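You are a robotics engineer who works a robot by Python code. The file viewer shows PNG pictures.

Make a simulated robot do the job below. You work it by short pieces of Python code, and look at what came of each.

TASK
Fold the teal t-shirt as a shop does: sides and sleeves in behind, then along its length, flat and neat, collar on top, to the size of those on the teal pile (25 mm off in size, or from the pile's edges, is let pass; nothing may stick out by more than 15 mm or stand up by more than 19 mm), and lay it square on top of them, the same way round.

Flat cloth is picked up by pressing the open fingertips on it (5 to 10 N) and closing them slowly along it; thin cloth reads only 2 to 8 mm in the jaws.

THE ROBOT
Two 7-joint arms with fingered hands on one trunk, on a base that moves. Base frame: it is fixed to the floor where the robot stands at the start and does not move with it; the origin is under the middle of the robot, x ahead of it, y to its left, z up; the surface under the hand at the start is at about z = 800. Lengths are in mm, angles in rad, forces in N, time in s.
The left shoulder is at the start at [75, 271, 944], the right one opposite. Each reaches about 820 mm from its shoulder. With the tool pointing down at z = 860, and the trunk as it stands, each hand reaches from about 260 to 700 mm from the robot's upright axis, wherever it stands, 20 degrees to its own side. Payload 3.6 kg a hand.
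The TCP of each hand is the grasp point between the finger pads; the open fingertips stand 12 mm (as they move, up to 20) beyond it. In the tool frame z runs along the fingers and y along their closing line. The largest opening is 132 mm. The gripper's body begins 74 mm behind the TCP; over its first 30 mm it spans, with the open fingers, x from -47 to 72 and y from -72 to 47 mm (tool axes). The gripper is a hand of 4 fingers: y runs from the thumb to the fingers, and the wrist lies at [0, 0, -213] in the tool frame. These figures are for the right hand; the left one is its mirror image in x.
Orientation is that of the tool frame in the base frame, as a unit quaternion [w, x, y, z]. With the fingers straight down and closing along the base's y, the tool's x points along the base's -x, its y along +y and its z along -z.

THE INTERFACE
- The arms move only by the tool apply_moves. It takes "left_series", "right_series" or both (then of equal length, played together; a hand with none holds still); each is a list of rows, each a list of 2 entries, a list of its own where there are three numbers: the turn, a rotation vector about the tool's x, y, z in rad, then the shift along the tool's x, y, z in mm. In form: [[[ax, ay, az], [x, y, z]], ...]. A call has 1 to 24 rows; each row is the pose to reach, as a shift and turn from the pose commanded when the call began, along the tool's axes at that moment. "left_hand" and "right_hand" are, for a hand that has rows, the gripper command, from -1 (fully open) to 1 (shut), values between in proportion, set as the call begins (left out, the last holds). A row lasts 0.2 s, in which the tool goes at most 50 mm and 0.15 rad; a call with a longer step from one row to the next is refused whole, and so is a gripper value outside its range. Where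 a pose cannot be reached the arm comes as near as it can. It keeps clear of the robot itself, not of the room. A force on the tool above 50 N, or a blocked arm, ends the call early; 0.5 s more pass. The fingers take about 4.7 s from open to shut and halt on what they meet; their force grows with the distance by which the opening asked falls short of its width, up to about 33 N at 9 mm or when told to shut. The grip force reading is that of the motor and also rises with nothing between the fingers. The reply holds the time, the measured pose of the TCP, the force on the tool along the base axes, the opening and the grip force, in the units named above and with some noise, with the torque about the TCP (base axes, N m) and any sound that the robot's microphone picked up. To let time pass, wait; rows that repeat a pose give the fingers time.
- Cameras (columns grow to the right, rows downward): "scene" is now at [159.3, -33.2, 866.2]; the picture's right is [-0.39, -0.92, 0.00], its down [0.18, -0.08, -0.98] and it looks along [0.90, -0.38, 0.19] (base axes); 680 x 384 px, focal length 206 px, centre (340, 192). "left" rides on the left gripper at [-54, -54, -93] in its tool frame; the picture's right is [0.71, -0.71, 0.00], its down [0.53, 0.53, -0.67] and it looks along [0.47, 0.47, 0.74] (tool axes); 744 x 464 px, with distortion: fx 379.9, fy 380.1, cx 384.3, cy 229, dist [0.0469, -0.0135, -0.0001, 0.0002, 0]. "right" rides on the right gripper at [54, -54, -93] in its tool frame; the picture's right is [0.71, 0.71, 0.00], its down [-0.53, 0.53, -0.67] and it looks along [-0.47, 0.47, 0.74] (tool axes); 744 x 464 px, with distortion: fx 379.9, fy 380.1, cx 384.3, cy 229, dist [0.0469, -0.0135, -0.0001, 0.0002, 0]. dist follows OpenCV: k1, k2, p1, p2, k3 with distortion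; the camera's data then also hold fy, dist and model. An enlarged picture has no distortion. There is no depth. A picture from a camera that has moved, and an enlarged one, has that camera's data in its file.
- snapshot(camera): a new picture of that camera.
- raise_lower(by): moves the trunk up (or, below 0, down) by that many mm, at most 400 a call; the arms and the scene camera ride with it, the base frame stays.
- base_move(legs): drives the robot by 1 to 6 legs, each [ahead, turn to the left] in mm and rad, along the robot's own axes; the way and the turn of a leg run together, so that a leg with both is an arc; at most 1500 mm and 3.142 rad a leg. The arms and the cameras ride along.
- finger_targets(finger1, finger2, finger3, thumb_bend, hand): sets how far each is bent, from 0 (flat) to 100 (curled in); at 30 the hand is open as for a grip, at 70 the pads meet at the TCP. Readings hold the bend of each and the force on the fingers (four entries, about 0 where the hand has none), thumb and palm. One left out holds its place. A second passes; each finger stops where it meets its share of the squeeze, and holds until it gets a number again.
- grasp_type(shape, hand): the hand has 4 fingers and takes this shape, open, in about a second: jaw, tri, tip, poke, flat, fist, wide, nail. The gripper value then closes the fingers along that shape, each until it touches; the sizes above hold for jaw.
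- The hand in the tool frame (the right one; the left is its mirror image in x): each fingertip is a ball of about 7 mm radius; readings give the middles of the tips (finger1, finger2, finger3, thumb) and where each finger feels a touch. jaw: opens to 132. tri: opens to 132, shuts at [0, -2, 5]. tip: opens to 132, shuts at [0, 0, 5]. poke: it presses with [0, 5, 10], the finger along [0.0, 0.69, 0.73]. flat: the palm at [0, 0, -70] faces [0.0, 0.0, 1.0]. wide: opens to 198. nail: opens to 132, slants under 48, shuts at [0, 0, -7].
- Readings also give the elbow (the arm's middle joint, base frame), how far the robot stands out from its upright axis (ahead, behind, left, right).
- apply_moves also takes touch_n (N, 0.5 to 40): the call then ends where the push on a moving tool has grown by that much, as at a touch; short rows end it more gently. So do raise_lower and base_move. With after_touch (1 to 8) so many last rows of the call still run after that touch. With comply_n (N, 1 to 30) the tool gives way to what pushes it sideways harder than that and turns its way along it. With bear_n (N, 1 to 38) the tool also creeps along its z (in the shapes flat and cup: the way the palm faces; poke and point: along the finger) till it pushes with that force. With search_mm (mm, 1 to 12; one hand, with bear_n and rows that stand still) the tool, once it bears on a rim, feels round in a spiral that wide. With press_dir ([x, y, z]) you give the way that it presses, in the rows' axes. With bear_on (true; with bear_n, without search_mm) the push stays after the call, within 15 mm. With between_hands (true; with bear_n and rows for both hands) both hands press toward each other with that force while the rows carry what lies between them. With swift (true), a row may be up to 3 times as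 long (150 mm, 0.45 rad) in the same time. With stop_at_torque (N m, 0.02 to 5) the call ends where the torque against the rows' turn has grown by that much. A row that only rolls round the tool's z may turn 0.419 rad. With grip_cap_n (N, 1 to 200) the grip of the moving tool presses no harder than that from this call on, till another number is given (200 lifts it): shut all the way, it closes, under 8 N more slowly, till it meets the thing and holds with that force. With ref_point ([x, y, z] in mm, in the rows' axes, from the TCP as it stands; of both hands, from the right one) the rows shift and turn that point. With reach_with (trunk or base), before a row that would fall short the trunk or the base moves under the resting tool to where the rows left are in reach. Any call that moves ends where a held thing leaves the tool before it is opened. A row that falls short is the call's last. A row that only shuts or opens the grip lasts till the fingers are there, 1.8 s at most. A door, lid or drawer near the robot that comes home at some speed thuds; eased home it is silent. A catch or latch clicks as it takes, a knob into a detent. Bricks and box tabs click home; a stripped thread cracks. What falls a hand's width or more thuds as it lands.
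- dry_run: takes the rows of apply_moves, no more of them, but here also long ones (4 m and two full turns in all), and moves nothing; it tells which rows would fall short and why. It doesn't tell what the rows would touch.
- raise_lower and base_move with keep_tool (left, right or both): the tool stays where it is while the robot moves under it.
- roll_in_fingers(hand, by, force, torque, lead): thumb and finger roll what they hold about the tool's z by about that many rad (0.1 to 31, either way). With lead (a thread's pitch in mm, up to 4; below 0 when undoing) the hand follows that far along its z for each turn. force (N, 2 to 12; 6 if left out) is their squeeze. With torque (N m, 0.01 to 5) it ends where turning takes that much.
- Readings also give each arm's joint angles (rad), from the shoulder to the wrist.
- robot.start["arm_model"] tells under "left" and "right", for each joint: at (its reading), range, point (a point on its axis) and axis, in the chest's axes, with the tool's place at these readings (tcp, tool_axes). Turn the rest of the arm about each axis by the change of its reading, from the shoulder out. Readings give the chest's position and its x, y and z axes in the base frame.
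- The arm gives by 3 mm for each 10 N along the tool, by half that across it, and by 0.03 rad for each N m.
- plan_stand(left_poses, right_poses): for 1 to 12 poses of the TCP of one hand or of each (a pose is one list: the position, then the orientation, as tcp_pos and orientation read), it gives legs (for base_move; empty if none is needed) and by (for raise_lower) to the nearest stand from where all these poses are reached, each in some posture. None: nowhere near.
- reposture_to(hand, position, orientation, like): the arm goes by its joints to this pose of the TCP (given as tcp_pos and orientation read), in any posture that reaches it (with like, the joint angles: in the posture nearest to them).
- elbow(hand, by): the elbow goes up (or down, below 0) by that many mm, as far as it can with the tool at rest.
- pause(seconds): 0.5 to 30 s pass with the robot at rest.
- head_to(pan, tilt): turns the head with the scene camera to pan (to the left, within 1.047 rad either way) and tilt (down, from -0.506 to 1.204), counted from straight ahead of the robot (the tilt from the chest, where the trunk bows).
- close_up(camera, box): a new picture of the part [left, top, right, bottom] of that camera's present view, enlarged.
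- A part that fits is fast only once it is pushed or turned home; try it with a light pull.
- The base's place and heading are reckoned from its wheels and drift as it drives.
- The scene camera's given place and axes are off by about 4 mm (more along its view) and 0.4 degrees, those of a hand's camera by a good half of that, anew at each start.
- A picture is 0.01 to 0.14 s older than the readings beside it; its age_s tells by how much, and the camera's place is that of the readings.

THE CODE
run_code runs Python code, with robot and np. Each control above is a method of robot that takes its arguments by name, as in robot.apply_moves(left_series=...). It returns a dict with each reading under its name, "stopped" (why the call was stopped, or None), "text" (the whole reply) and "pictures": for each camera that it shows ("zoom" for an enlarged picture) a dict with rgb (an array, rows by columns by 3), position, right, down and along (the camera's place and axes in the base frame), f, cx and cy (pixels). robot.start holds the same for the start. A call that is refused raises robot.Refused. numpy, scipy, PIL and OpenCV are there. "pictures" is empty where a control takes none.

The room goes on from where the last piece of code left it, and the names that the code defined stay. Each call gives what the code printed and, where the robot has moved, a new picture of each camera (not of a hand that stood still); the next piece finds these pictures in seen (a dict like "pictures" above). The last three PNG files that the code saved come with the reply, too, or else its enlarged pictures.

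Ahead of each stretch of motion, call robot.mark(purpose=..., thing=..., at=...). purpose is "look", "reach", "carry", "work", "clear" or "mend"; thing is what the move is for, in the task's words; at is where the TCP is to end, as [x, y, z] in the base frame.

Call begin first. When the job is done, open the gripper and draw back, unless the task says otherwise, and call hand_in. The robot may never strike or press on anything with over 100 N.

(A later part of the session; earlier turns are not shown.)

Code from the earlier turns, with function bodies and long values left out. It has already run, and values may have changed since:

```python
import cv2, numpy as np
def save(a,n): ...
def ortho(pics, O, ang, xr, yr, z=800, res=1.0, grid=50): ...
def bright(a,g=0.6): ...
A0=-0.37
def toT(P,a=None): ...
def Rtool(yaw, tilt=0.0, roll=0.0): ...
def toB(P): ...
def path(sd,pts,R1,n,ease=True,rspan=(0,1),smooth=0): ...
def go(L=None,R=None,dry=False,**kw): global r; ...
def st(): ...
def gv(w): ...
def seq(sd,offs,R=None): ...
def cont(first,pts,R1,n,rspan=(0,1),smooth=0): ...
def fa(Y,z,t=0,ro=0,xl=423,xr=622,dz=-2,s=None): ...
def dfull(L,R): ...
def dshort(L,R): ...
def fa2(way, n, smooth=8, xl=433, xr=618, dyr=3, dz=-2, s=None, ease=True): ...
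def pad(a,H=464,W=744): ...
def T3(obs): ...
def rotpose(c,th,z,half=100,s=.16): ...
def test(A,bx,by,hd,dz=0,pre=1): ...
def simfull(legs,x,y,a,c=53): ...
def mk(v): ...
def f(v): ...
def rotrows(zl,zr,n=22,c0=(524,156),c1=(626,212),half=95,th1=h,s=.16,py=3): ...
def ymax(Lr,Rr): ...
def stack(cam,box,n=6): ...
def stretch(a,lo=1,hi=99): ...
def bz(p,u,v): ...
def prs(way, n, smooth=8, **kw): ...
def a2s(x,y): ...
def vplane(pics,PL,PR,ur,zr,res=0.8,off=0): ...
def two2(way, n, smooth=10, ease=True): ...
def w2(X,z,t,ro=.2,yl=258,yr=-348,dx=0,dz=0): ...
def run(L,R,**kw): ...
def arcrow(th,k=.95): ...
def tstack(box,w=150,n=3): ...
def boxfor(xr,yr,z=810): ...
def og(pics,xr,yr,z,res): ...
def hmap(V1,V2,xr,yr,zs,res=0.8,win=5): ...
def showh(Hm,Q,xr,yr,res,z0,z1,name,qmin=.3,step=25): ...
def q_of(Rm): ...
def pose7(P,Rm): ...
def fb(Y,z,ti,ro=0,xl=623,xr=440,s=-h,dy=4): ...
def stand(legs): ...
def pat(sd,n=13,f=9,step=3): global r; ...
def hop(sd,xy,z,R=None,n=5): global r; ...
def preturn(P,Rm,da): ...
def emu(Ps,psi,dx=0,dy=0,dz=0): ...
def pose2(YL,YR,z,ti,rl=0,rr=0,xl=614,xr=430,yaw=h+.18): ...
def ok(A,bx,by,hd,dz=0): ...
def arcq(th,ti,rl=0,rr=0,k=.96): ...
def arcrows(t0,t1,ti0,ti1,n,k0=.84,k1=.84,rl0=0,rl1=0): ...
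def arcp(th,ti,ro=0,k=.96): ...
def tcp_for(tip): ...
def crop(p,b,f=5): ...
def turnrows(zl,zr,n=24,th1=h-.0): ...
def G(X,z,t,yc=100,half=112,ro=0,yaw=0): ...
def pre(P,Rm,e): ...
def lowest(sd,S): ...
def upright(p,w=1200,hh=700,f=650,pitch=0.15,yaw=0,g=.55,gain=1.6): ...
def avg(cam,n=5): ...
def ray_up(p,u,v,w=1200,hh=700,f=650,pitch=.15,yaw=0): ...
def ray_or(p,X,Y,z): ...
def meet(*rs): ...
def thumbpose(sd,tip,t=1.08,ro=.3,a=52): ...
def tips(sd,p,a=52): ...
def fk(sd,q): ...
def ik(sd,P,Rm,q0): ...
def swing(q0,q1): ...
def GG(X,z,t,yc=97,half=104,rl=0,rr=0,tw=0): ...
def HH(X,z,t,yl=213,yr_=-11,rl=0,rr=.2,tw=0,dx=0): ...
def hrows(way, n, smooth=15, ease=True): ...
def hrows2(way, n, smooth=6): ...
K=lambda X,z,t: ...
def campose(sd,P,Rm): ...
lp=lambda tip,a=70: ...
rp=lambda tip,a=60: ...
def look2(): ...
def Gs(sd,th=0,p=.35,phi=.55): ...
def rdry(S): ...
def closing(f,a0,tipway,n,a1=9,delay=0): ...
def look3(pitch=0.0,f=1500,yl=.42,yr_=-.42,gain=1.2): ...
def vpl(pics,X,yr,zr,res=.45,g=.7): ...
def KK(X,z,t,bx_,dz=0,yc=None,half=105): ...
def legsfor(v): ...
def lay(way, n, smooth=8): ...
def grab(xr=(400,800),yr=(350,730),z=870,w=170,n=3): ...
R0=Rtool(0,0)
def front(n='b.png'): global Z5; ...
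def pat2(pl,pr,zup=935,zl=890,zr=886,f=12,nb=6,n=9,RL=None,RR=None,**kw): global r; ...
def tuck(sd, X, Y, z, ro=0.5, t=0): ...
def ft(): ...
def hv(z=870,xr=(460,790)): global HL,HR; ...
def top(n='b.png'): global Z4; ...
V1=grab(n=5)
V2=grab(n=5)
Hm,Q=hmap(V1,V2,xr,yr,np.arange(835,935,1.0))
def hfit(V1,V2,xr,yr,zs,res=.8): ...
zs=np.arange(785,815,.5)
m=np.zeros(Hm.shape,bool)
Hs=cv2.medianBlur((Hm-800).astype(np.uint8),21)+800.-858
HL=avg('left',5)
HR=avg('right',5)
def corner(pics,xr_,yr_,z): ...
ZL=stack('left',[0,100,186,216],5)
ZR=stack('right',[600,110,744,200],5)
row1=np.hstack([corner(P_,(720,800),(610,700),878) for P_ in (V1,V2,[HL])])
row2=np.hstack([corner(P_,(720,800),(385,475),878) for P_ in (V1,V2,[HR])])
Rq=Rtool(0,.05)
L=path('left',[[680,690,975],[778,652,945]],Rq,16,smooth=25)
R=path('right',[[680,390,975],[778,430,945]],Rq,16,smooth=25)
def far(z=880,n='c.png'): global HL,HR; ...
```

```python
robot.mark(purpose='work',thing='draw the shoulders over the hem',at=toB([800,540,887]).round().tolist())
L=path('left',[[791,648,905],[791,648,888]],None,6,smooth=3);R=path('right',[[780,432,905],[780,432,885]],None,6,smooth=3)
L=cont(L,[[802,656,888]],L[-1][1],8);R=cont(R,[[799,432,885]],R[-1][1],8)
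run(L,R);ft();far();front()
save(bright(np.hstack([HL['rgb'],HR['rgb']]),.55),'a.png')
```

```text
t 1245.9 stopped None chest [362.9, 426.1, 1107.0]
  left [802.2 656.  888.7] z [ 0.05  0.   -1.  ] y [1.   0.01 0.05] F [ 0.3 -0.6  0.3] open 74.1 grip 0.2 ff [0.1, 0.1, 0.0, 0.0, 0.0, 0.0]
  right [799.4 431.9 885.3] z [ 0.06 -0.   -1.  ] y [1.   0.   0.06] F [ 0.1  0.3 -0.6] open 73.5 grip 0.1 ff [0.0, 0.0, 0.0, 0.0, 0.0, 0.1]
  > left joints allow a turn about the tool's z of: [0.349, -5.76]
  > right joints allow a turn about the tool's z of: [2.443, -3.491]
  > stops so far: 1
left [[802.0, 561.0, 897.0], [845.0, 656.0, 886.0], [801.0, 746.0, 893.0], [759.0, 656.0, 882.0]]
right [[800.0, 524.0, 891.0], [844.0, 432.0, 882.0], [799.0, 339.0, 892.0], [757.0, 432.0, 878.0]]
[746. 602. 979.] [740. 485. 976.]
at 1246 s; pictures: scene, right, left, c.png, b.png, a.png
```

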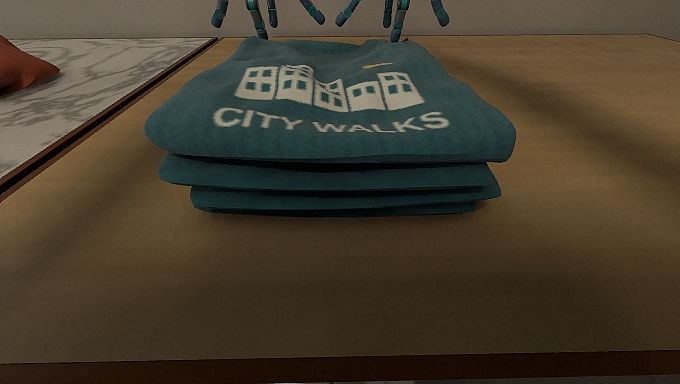

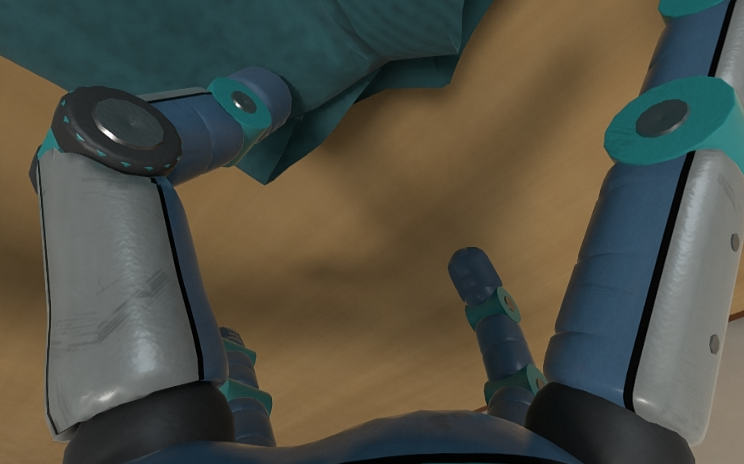

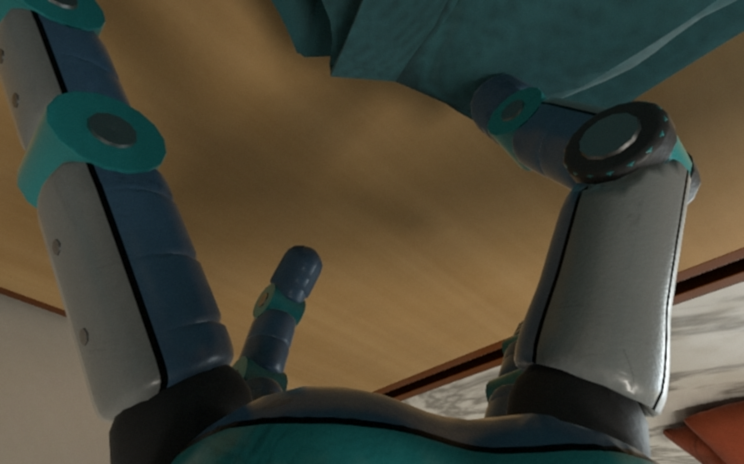

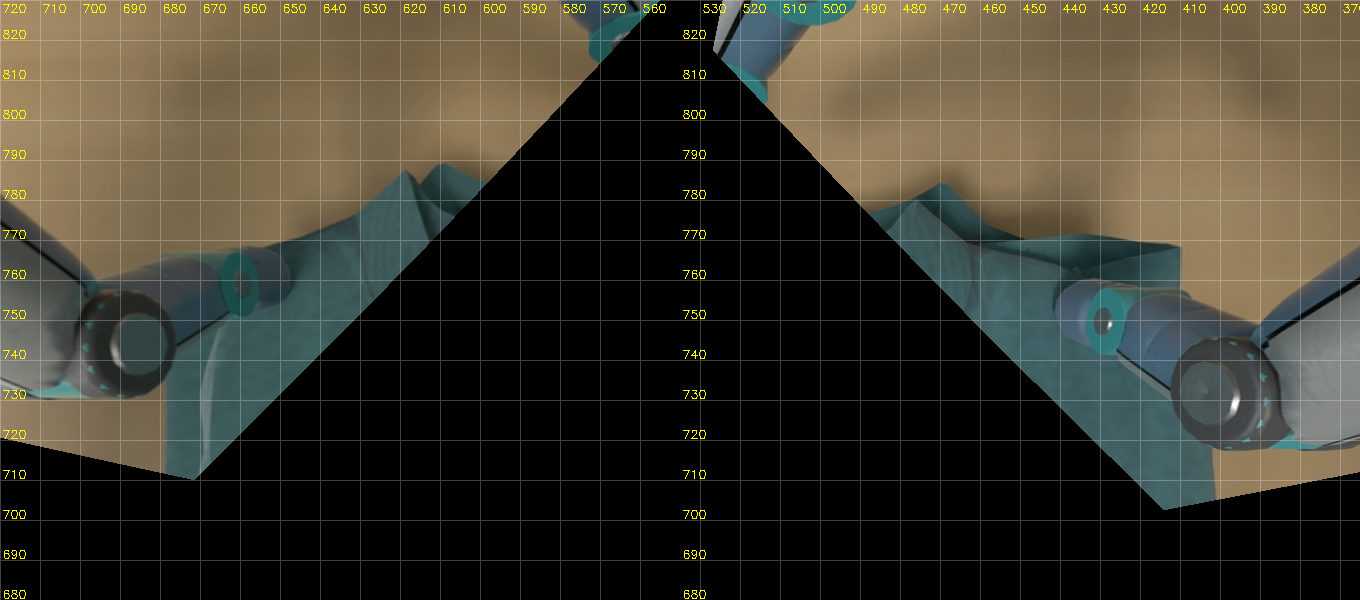

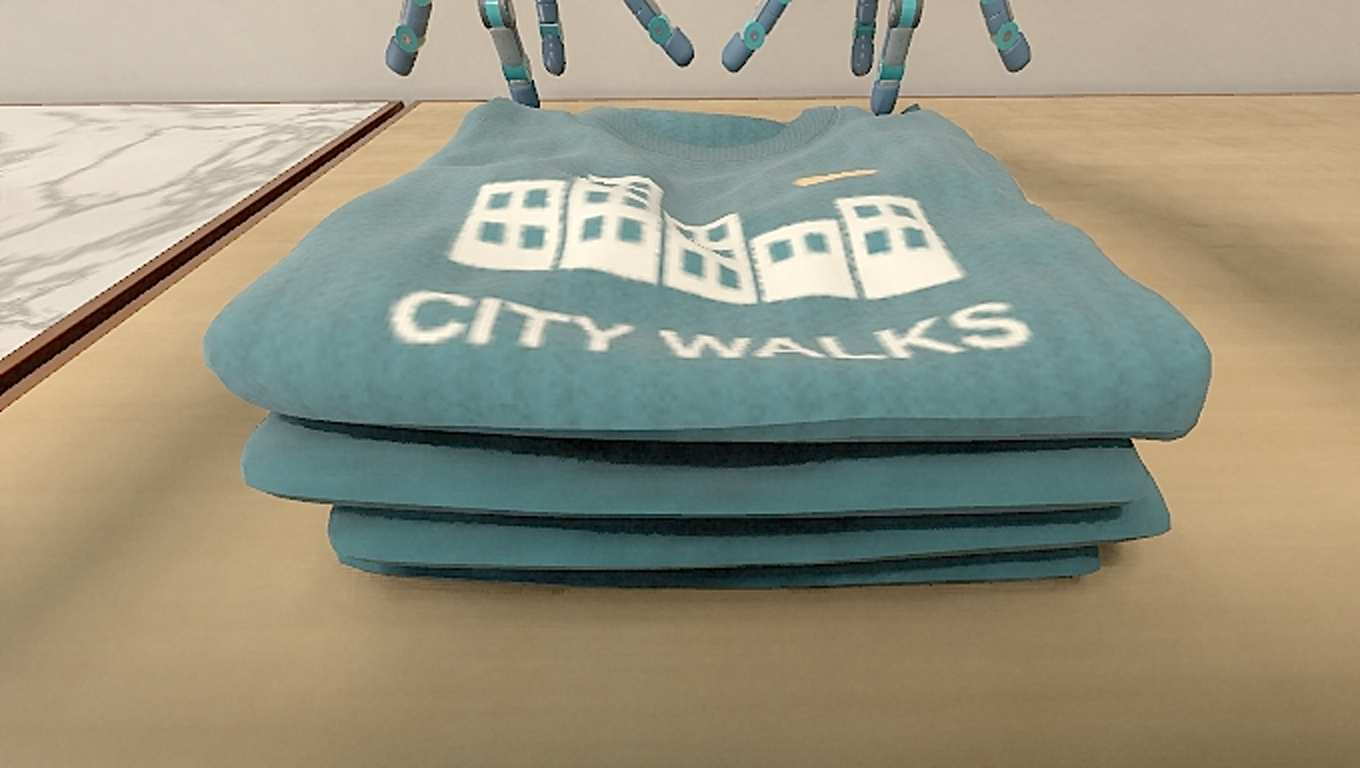

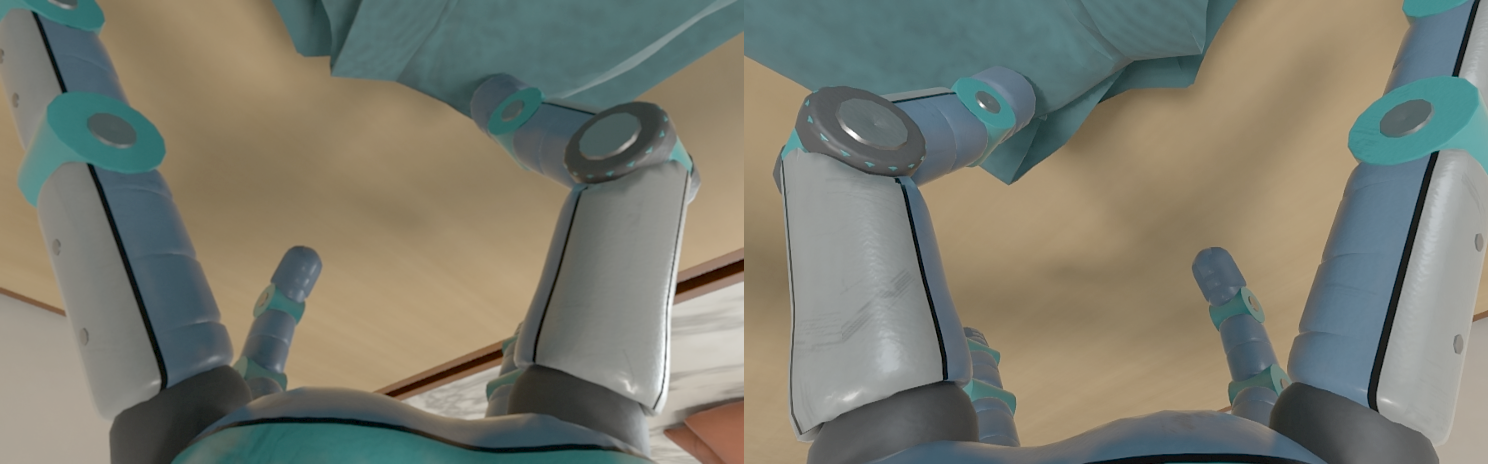

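```python
L=path('left',[[802,656,903],[786,646,903],[786,646,884]],None,8,smooth=4);R=path('right',[[799,432,901],[776,434,901],[776,434,880]],None,8,smooth=4)
run(L,R)
n=12;u=np.clip((np.arange(1,n+1)-3)/8,0,1)
go(seq('left',[[7*k,0,0] for k in u]),seq('right',[[17*k,0,0] for k in u]),bear_n=3);ft();far();front()
save(bright(np.hstack([HL['rgb'],HR['rgb']]),.55),'a.png')
```

```text
t 1248.0 stopped None chest [362.7, 426.1, 1105.7]
  left [785.7 646.7 884.5] z [ 0.05  0.   -1.  ] y [1.   0.01 0.05] F [ 0.7 -0.8  1.3] open 74.0 grip 0.2 ff [0.0, 0.0, 0.0, 0.0, 0.0, 0.1]
  right [775.5 433.8 881.1] z [ 0.05 -0.   -1.  ] y [1.   0.   0.05] F [-0.   0.1  1.5] open 73.4 grip 0.1 ff [0.1, 0.0, 0.1, 0.1, 0.0, 0.0]
  > left joints allow a turn about the tool's z of: [0.524, -5.76]
  > right joints allow a turn about the tool's z of: [2.269, -3.665]
  > stops so far: 1
t 1250.9 stopped None chest [362.2, 426.4, 1105.6]
  left [792.3 646.6 881.8] z [ 0.05  0.   -1.  ] y [1.   0.01 0.05] F [-1.1 -1.   3.1] open 73.7 grip 0.1 ff [0.0, 0.0, 0.0, 0.0, 0.1, 0.0]
  right [791.7 434.1 878.7] z [ 0.05 -0.   -1.  ] y [1.   0.   0.05] F [-0.9  0.5  1.5] open 72.9 grip 0.1 ff [0.0, 0.0, 0.0, 0.1, 0.0, 0.0]
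  > left joints allow a turn about the tool's z of: [0.524, -5.76]
  > right joints allow a turn about the tool's z of: [2.269, -3.665]
  > stops so far: 1
left [[792.0, 552.0, 890.0], [835.0, 647.0, 879.0], [791.0, 736.0, 886.0], [749.0, 646.0, 874.0]]
right [[792.0, 526.0, 885.0], [836.0, 434.0, 875.0], [792.0, 341.0, 885.0], [749.0, 434.0, 872.0]]
[737. 592. 973.] [734. 487. 970.]
at 1252 s; pictures: scene, right, left, c.png, b.png, a.png
```

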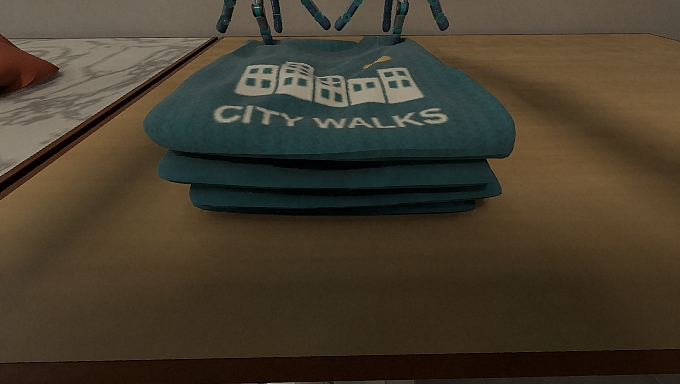

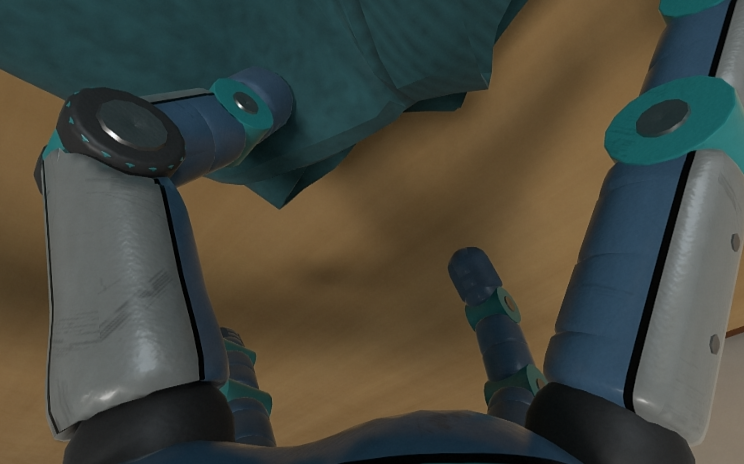

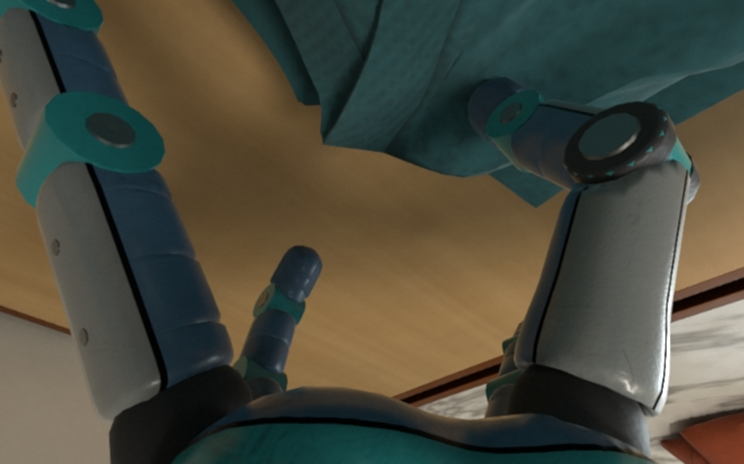

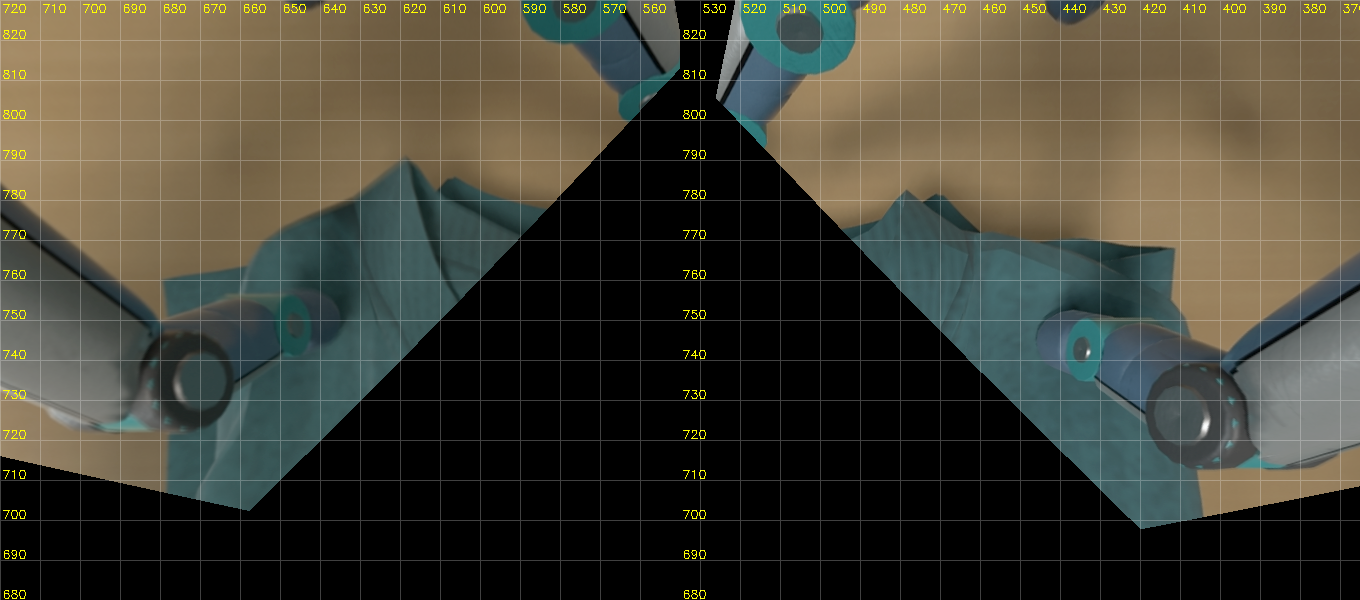

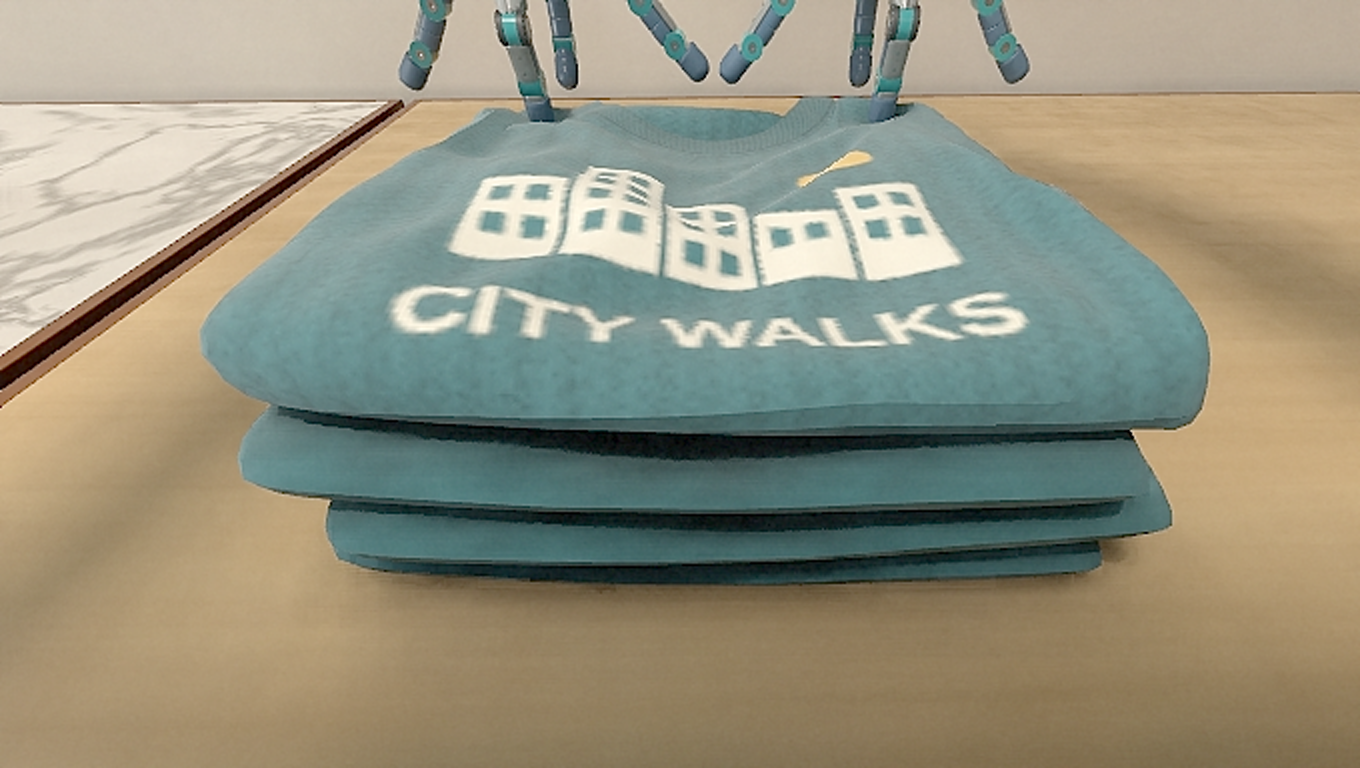

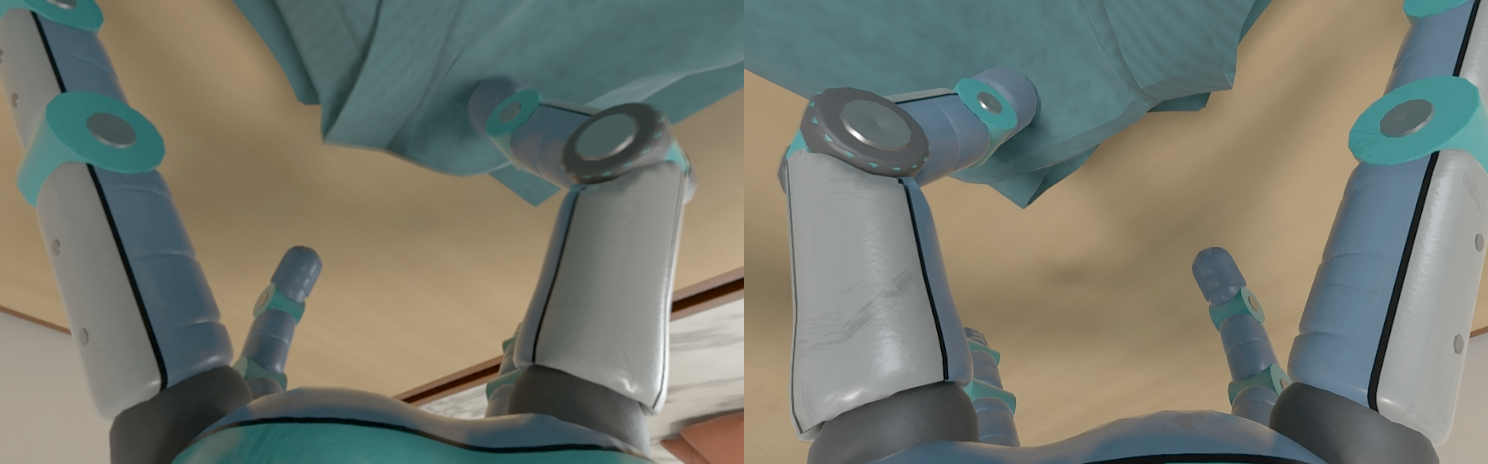

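```python
n=8;u=np.clip(np.arange(1,n+1)/7,0,1)
go(seq('left',[[0,7*k,0] for k in u]),seq('right',[[11*k,-3*k,0] for k in u]),bear_n=3.5)
L=path('left',[[792,654,905],[778,654,945]],None,6,smooth=5);R=path('right',[[803,431,902],[778,430,945]],None,6,smooth=5)
run(L,R);ft();far();front()
save(bright(np.hstack([HL['rgb'],HR['rgb']]),.55),'a.png')
```

```text
t 1254.4 stopped None chest [362.1, 426.6, 1105.6]
  left [792.5 652.2 881.1] z [ 0.05  0.   -1.  ] y [1.   0.01 0.05] F [ 0.8 -2.4  3.4] open 73.6 grip 0.0 ff [0.0, 0.0, 0.1, 0.0, 0.0, 0.0]
  right [802.4 431.6 878. ] z [ 0.05 -0.   -1.  ] y [1.   0.   0.05] F [-2.  -0.   2.7] open 72.4 grip 0.1 ff [0.0, 0.0, 0.1, 0.1, 0.0, 0.1]
  > left joints allow a turn about the tool's z of: [0.524, -5.76]
  > right joints allow a turn about the tool's z of: [2.443, -3.491]
  > stops so far: 1
t 1256.3 stopped None chest [362.8, 426.4, 1105.5]
  left [778.5 655.  943.3] z [ 0.05  0.   -1.  ] y [1.   0.01 0.05] F [ 0.8 -0.7  0.1] open 73.6 grip 0.0 ff [0.0, 0.0, 0.0, 0.0, 0.1, 0.0]
  right [779.2 429.8 943.9] z [ 0.05 -0.   -1.  ] y [1.   0.   0.05] F [ 0.1  0.3 -0.9] open 73.5 grip 0.0 ff [0.0, 0.1, 0.0, 0.0, 0.0, 0.0]
  > left joints allow a turn about the tool's z of: [0.524, -5.76]
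  > right joints allow a turn about the tool's z of: [2.269, -3.665]
  > stops so far: 1
left [[779.0, 560.0, 951.0], [822.0, 655.0, 941.0], [778.0, 745.0, 947.0], [734.0, 655.0, 936.0]]
right [[780.0, 522.0, 950.0], [824.0, 430.0, 941.0], [779.0, 337.0, 950.0], [735.0, 430.0, 936.0]]
[ 722.  601. 1034.] [ 721.  483. 1034.]
at 1256 s; pictures: scene, right, left, c.png, b.png, a.png
```

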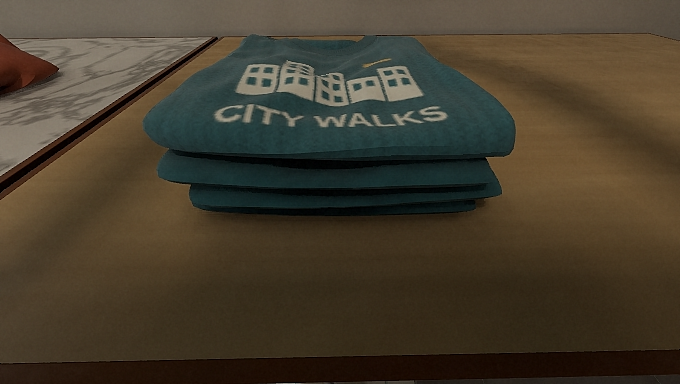

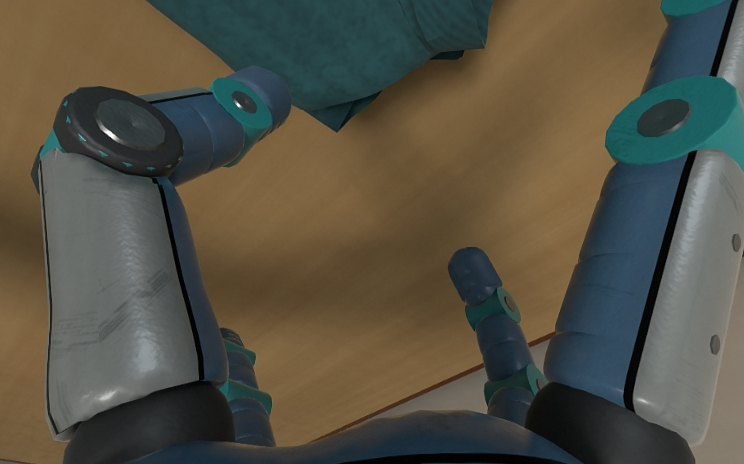

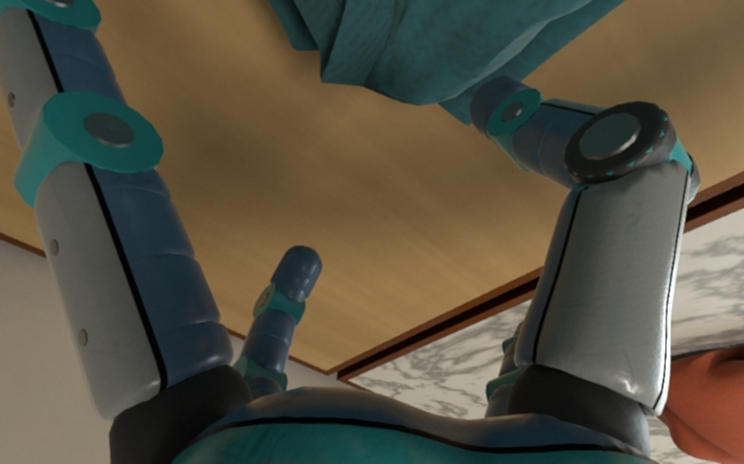

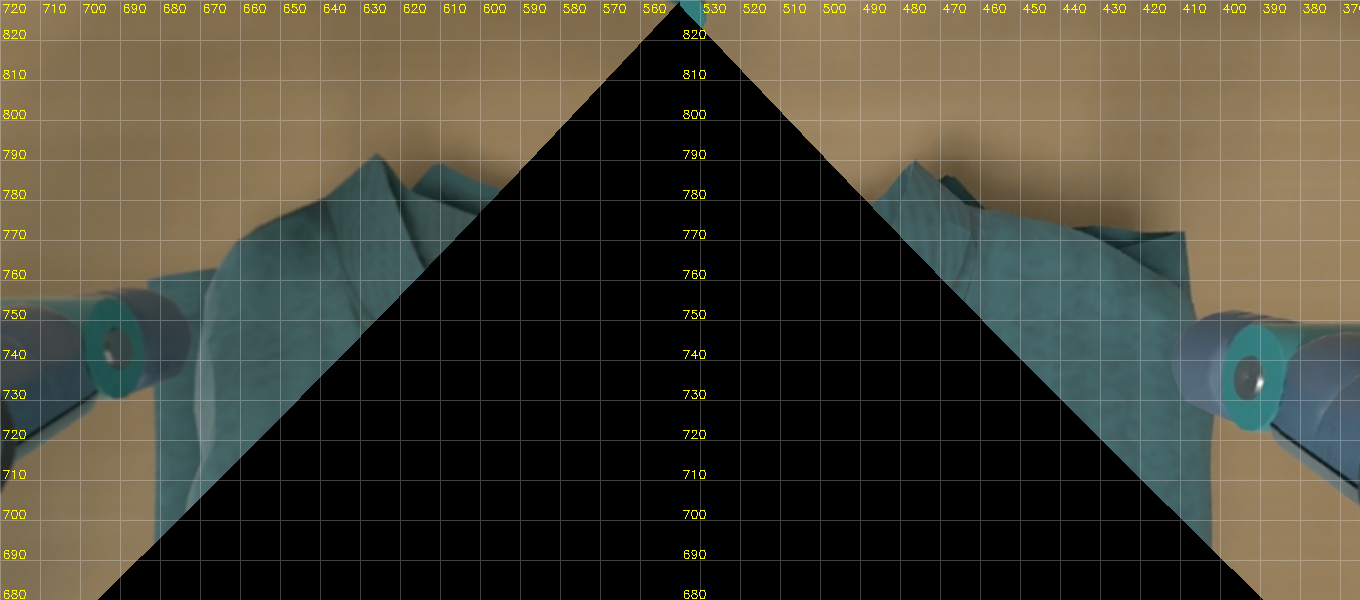

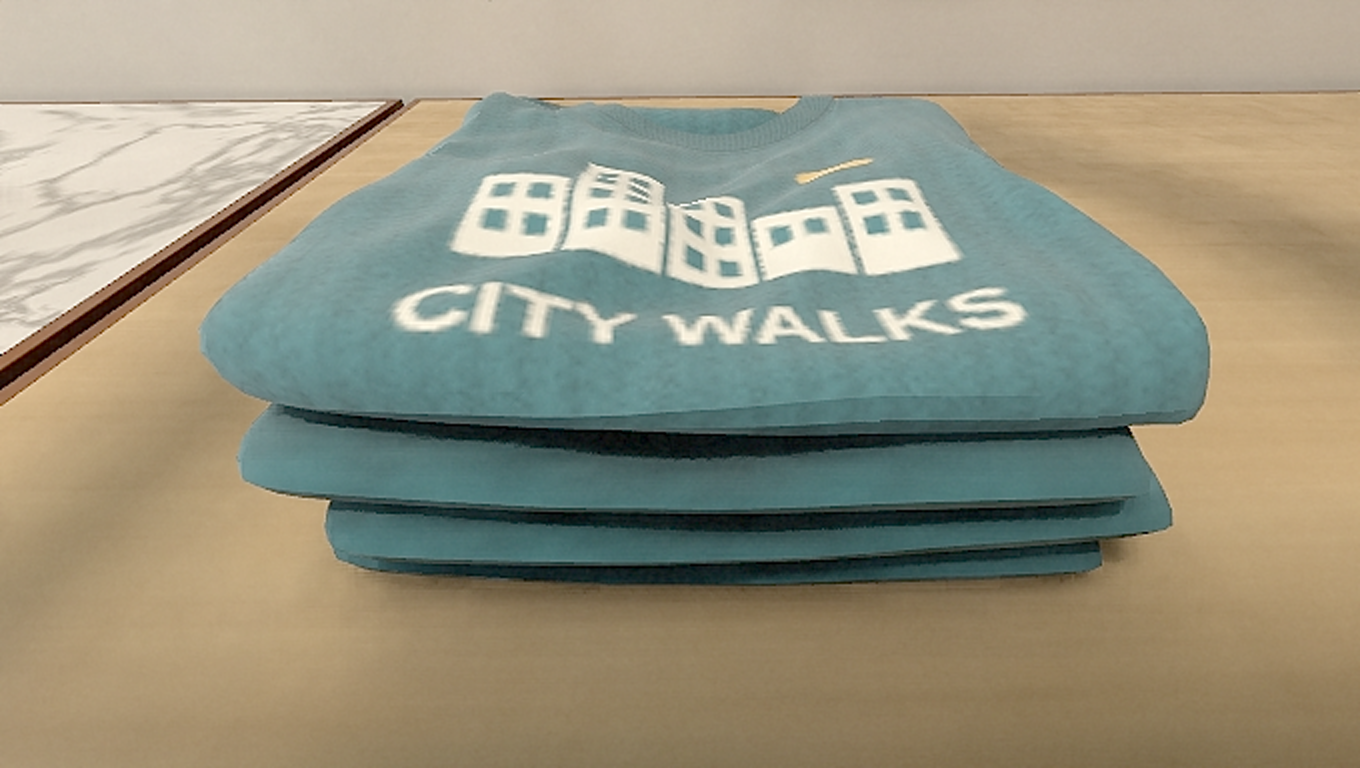

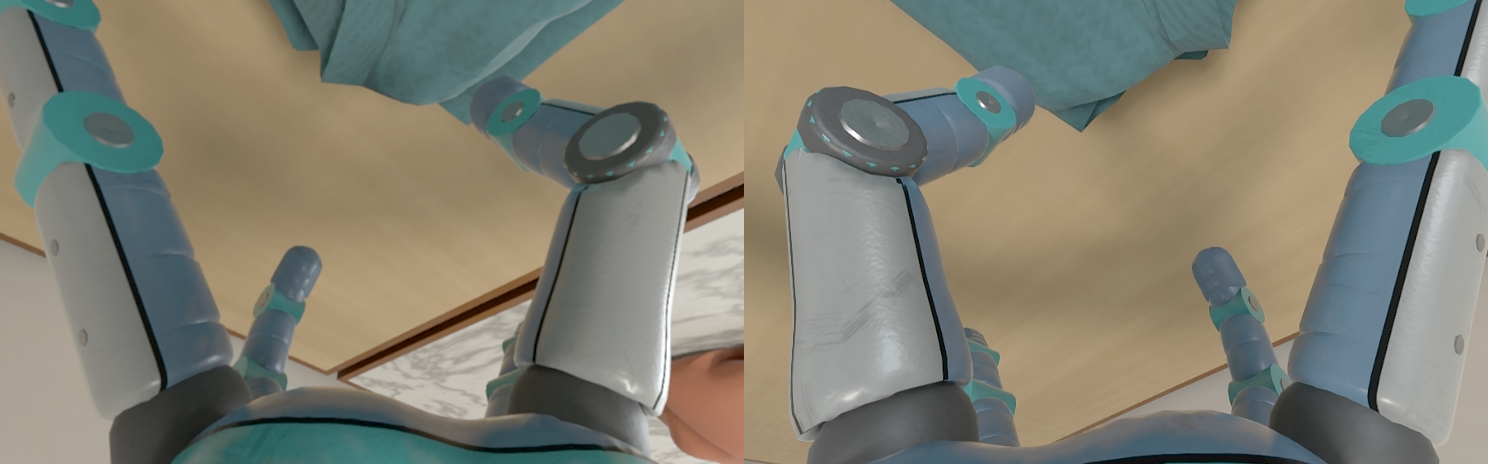

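```python
robot.mark(purpose='work',thing='tuck the left hem corner in',at=toB([712,668,877]).round().tolist())
a=tuck('left',722,712,872,.6)
L=path('left',[[735,720,935],a[0]],a[1],12,smooth=15,rspan=(0,.8))
L=cont(L,[tuck('left',722,686,871,.6)[0],tuck('left',722,660,872,.6)[0]],a[1],10,smooth=3)
R=path('right',[[700,425,955],[620,432,955]],R0,22,smooth=10)
run(L,R,left_hand=gv(46));ft()
L=path('left',[tuck('left',722,662,877,.6)[0],tuck('left',722,690,879,.6)[0],tuck('left',712,716,884,.6)[0]],None,10,smooth=2)
run(L,None);hv(875,(560,810));front()
```

```text
t 1261.1 stopped None chest [362.3, 426.7, 1111.0]
  left [722.4 663.4 875.7] z [ 0.   -0.56 -0.83] y [1. 0. 0.] F [ 0.2 -0.2  0.3] open 46.1 grip 0.1 ff [0.1, 0.0, 0.0, 0.0, 0.1, 0.0]
  right [619.6 431.  955.1] z [ 0.  0. -1.] y [1. 0. 0.] F [ 0.1  0.4 -0.8] open 73.5 grip 0.0 ff [0.0, 0.0, 0.0, 0.0, 0.0, 0.0]
  > left joints allow a turn about the tool's z of: [0.349, -6.283]
  > right joints allow a turn about the tool's z of: [1.571, -4.189]
  > stops so far: 1
left [[722.0, 592.0, 929.0], [751.0, 661.0, 872.0], [722.0, 748.0, 829.0], [693.0, 660.0, 872.0]]
right [[620.0, 523.0, 961.0], [664.0, 431.0, 950.0], [620.0, 338.0, 961.0], [575.0, 431.0, 949.0]]
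t 1263.5 stopped None chest [362.5, 426.6, 1106.5]
  left [712.2 719.  888.8] z [ 0.   -0.56 -0.83] y [ 1. -0.  0.] F [-0.1 -0.6 -0.4] open 46.1 grip 0.0 ff [0.1, 0.0, 0.0, 0.0, 0.0, 0.1]
  right [619.7 431.  955.4] z [ 0.  0. -1.] y [1. 0. 0.] F [ 0.2  0.3 -1. ] open 73.5 grip 0.1 ff [0.0, 0.0, 0.1, 0.1, 0.1, 0.0]
  > left joints allow a turn about the tool's z of: [0.349, -6.283]
  > stops so far: 1
at 1264 s; pictures: scene, right, left, c.png, b.png
```

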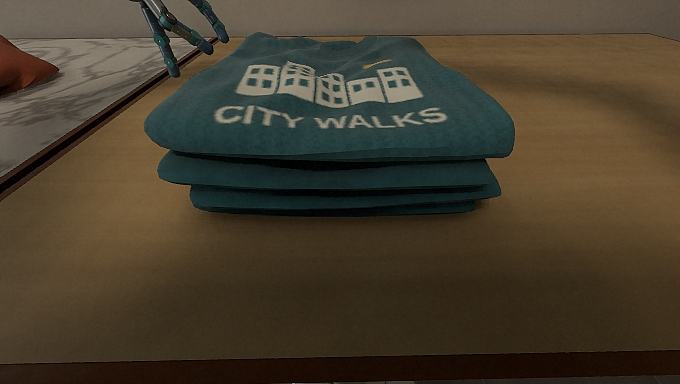

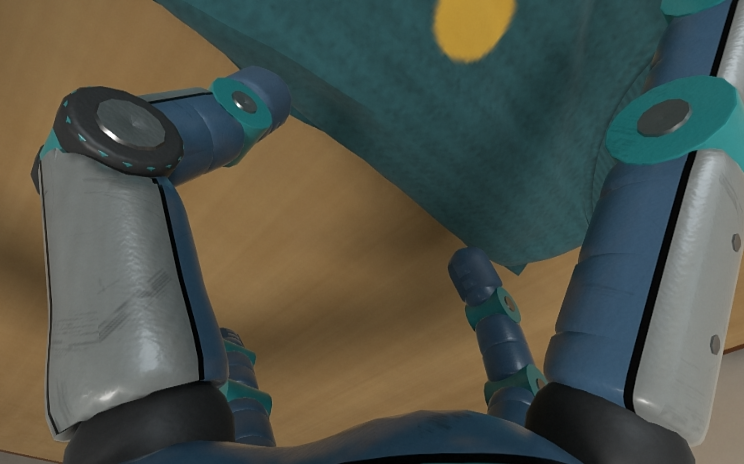

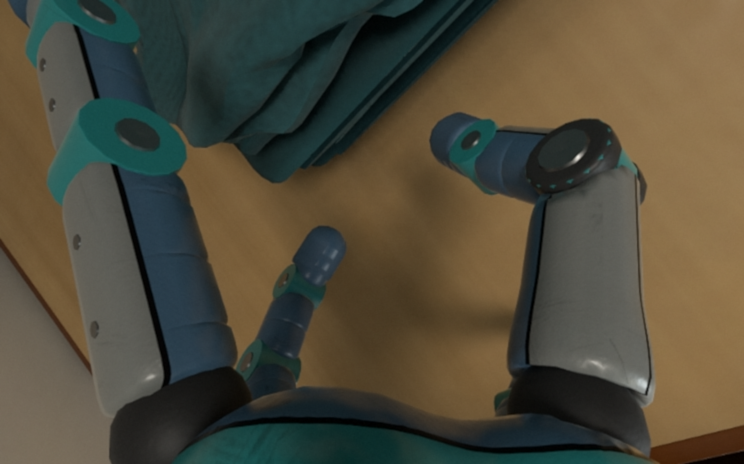

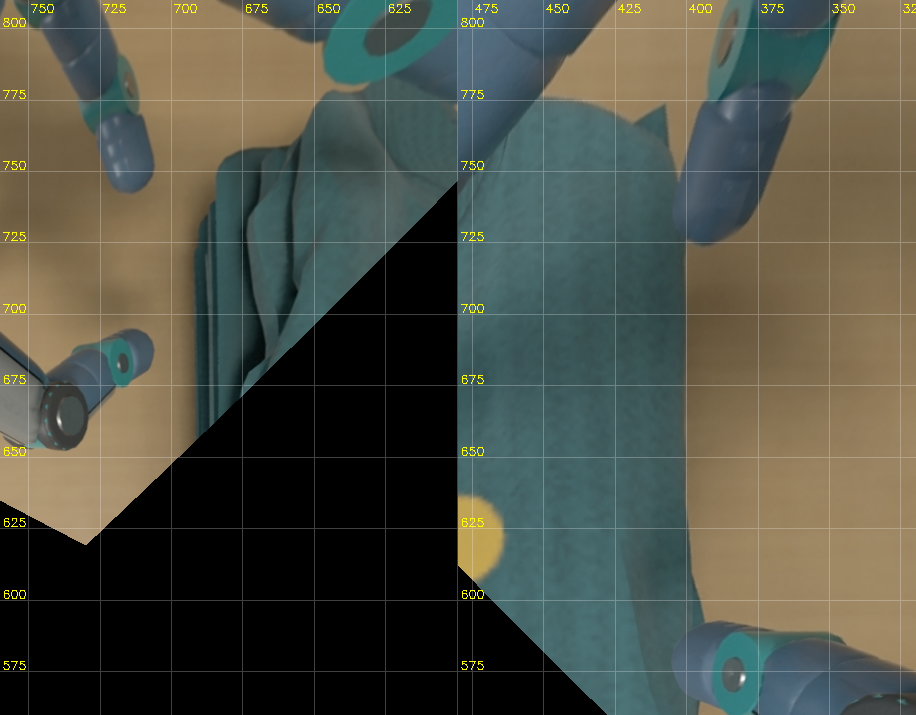

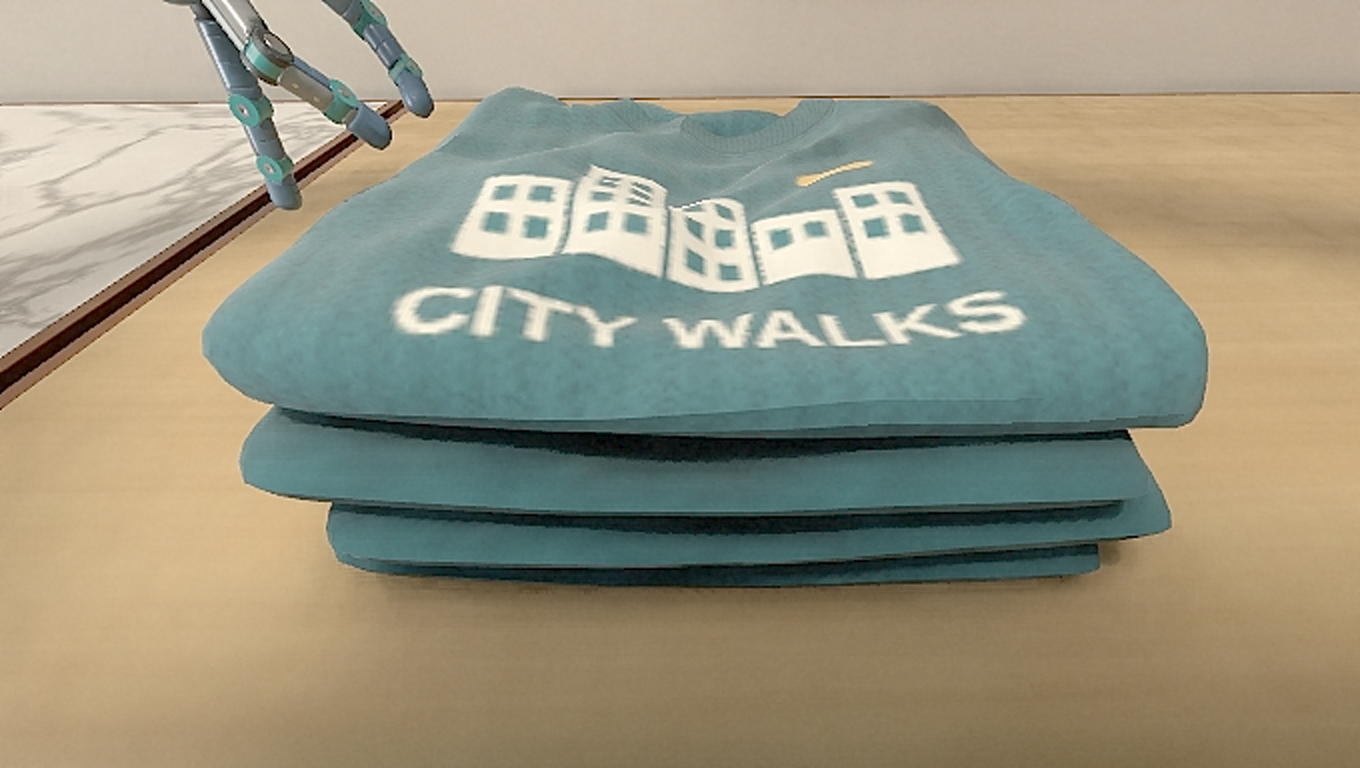

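```python
robot.mark(purpose='work',thing='smooth and pat the folded t-shirt',at=toB([712,644,889]).round().tolist())
L=path('left',[[712,716,930],[712,670,958]],R0,9,smooth=10,rspan=(0.1,1))
run(L,None)
r=robot.grasp_type(shape='jaw',hand='left');r=robot.grasp_type(shape='jaw',hand='right')
L=path('left',[[712,626,945],[712,624,915]],R0,14,smooth=8);R=path('right',[[622,434,935],[622,434,886]],R0,14,smooth=5)
run(L,R,left_hand=gv(40),right_hand=gv(26))
go(None,seq('right',[[0,0,0]]*5),bear_n=16)
L=path('left',[[712,625,889],[713,644,888]],R0,12,smooth=3)
run(L,None);ft();front()
HL=avg('left',3);save(ortho([HL],(0,0),A0,(600,830),(540,740),882,0.3,10)[0],'c.png')
```

```text
t 1265.8 stopped None chest [362.5, 426.7, 1106.9]
  left [711.6 669.7 957.3] z [-0.  0. -1.] y [ 1.  0. -0.] F [ 0.4 -0.6 -0.2] open 46.1 grip 0.0 ff [0.0, 0.0, 0.1, 0.0, 0.1, 0.0]
  right [619.7 431.2 954.6] z [ 0.  0. -1.] y [1. 0. 0.] F [ 0.2  0.2 -0.8] open 73.5 grip 0.1 ff [0.0, 0.0, 0.1, 0.0, 0.0, 0.1]
  > left joints allow a turn about the tool's z of: [0.698, -5.585]
  > stops so far: 1
t 1270.9 stopped None chest [362.5, 426.5, 1107.0]
  left [711.9 623.8 915.4] z [-0.  0. -1.] y [ 1. -0. -0.] F [ 0.5 -1.   0.4] open 40.3 grip 0.0 ff [0.0, 0.0, 0.0, 0.1, 0.0, 0.0]
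  right [621.6 434.  886.6] z [-0. -0. -1.] y [ 1.  0. -0.] F [0.1 0.6 0.4] open 25.1 grip 0.0 ff [0.1, 0.1, 0.1, 0.0, 0.0, 0.0]
  > left joints allow a turn about the tool's z of: [0.873, -5.585]
  > right joints allow a turn about the tool's z of: [1.745, -4.189]
  > stops so far: 1
t 1272.4 stopped None chest [361.6, 427.0, 1107.5]
  left [711.6 624.3 915.3] z [ 0. -0. -1.] y [ 1. -0.  0.] F [ 0.8 -0.8  0.5] open 40.3 grip 0.0 ff [0.0, 0.0, 0.0, 0.0, 0.0, 0.1]
  right [621.6 434.8 877.1] z [ 0.  0. -1.] y [1. 0. 0.] F [-0.2  0.2 15.4] open 27.3 grip 0.2 ff [0.0, 0.0, 0.1, 0.0, 0.0, 0.0]
  > right joints allow a turn about the tool's z of: [1.745, -4.189]
  > stops so far: 1
t 1276.1 stopped None chest [361.7, 426.9, 1107.0]
  left [713.6 644.1 887.9] z [ 0. -0. -1.] y [ 1. -0.  0.] F [ 0.4 -1.1  0.8] open 40.4 grip 0.1 ff [0.0, 0.0, 0.0, 0.0, 0.0, 0.0]
  right [621.6 434.8 877.3] z [ 0.  0. -1.] y [1. 0. 0.] F [-0.2  0.6 14.9] open 27.2 grip 0.0 ff [0.0, 0.0, 0.0, 0.0, 0.0, 0.0]
  > left joints allow a turn about the tool's z of: [0.698, -5.585]
  > stops so far: 1
left [[713.0, 617.0, 884.0], [739.0, 644.0, 883.0], [713.0, 670.0, 883.0], [686.0, 645.0, 883.0]]
right [[621.0, 455.0, 873.0], [641.0, 434.0, 872.0], [622.0, 414.0, 872.0], [602.0, 435.0, 872.0]]
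at 1276 s; pictures: scene, right, left, b.png, c.png
```

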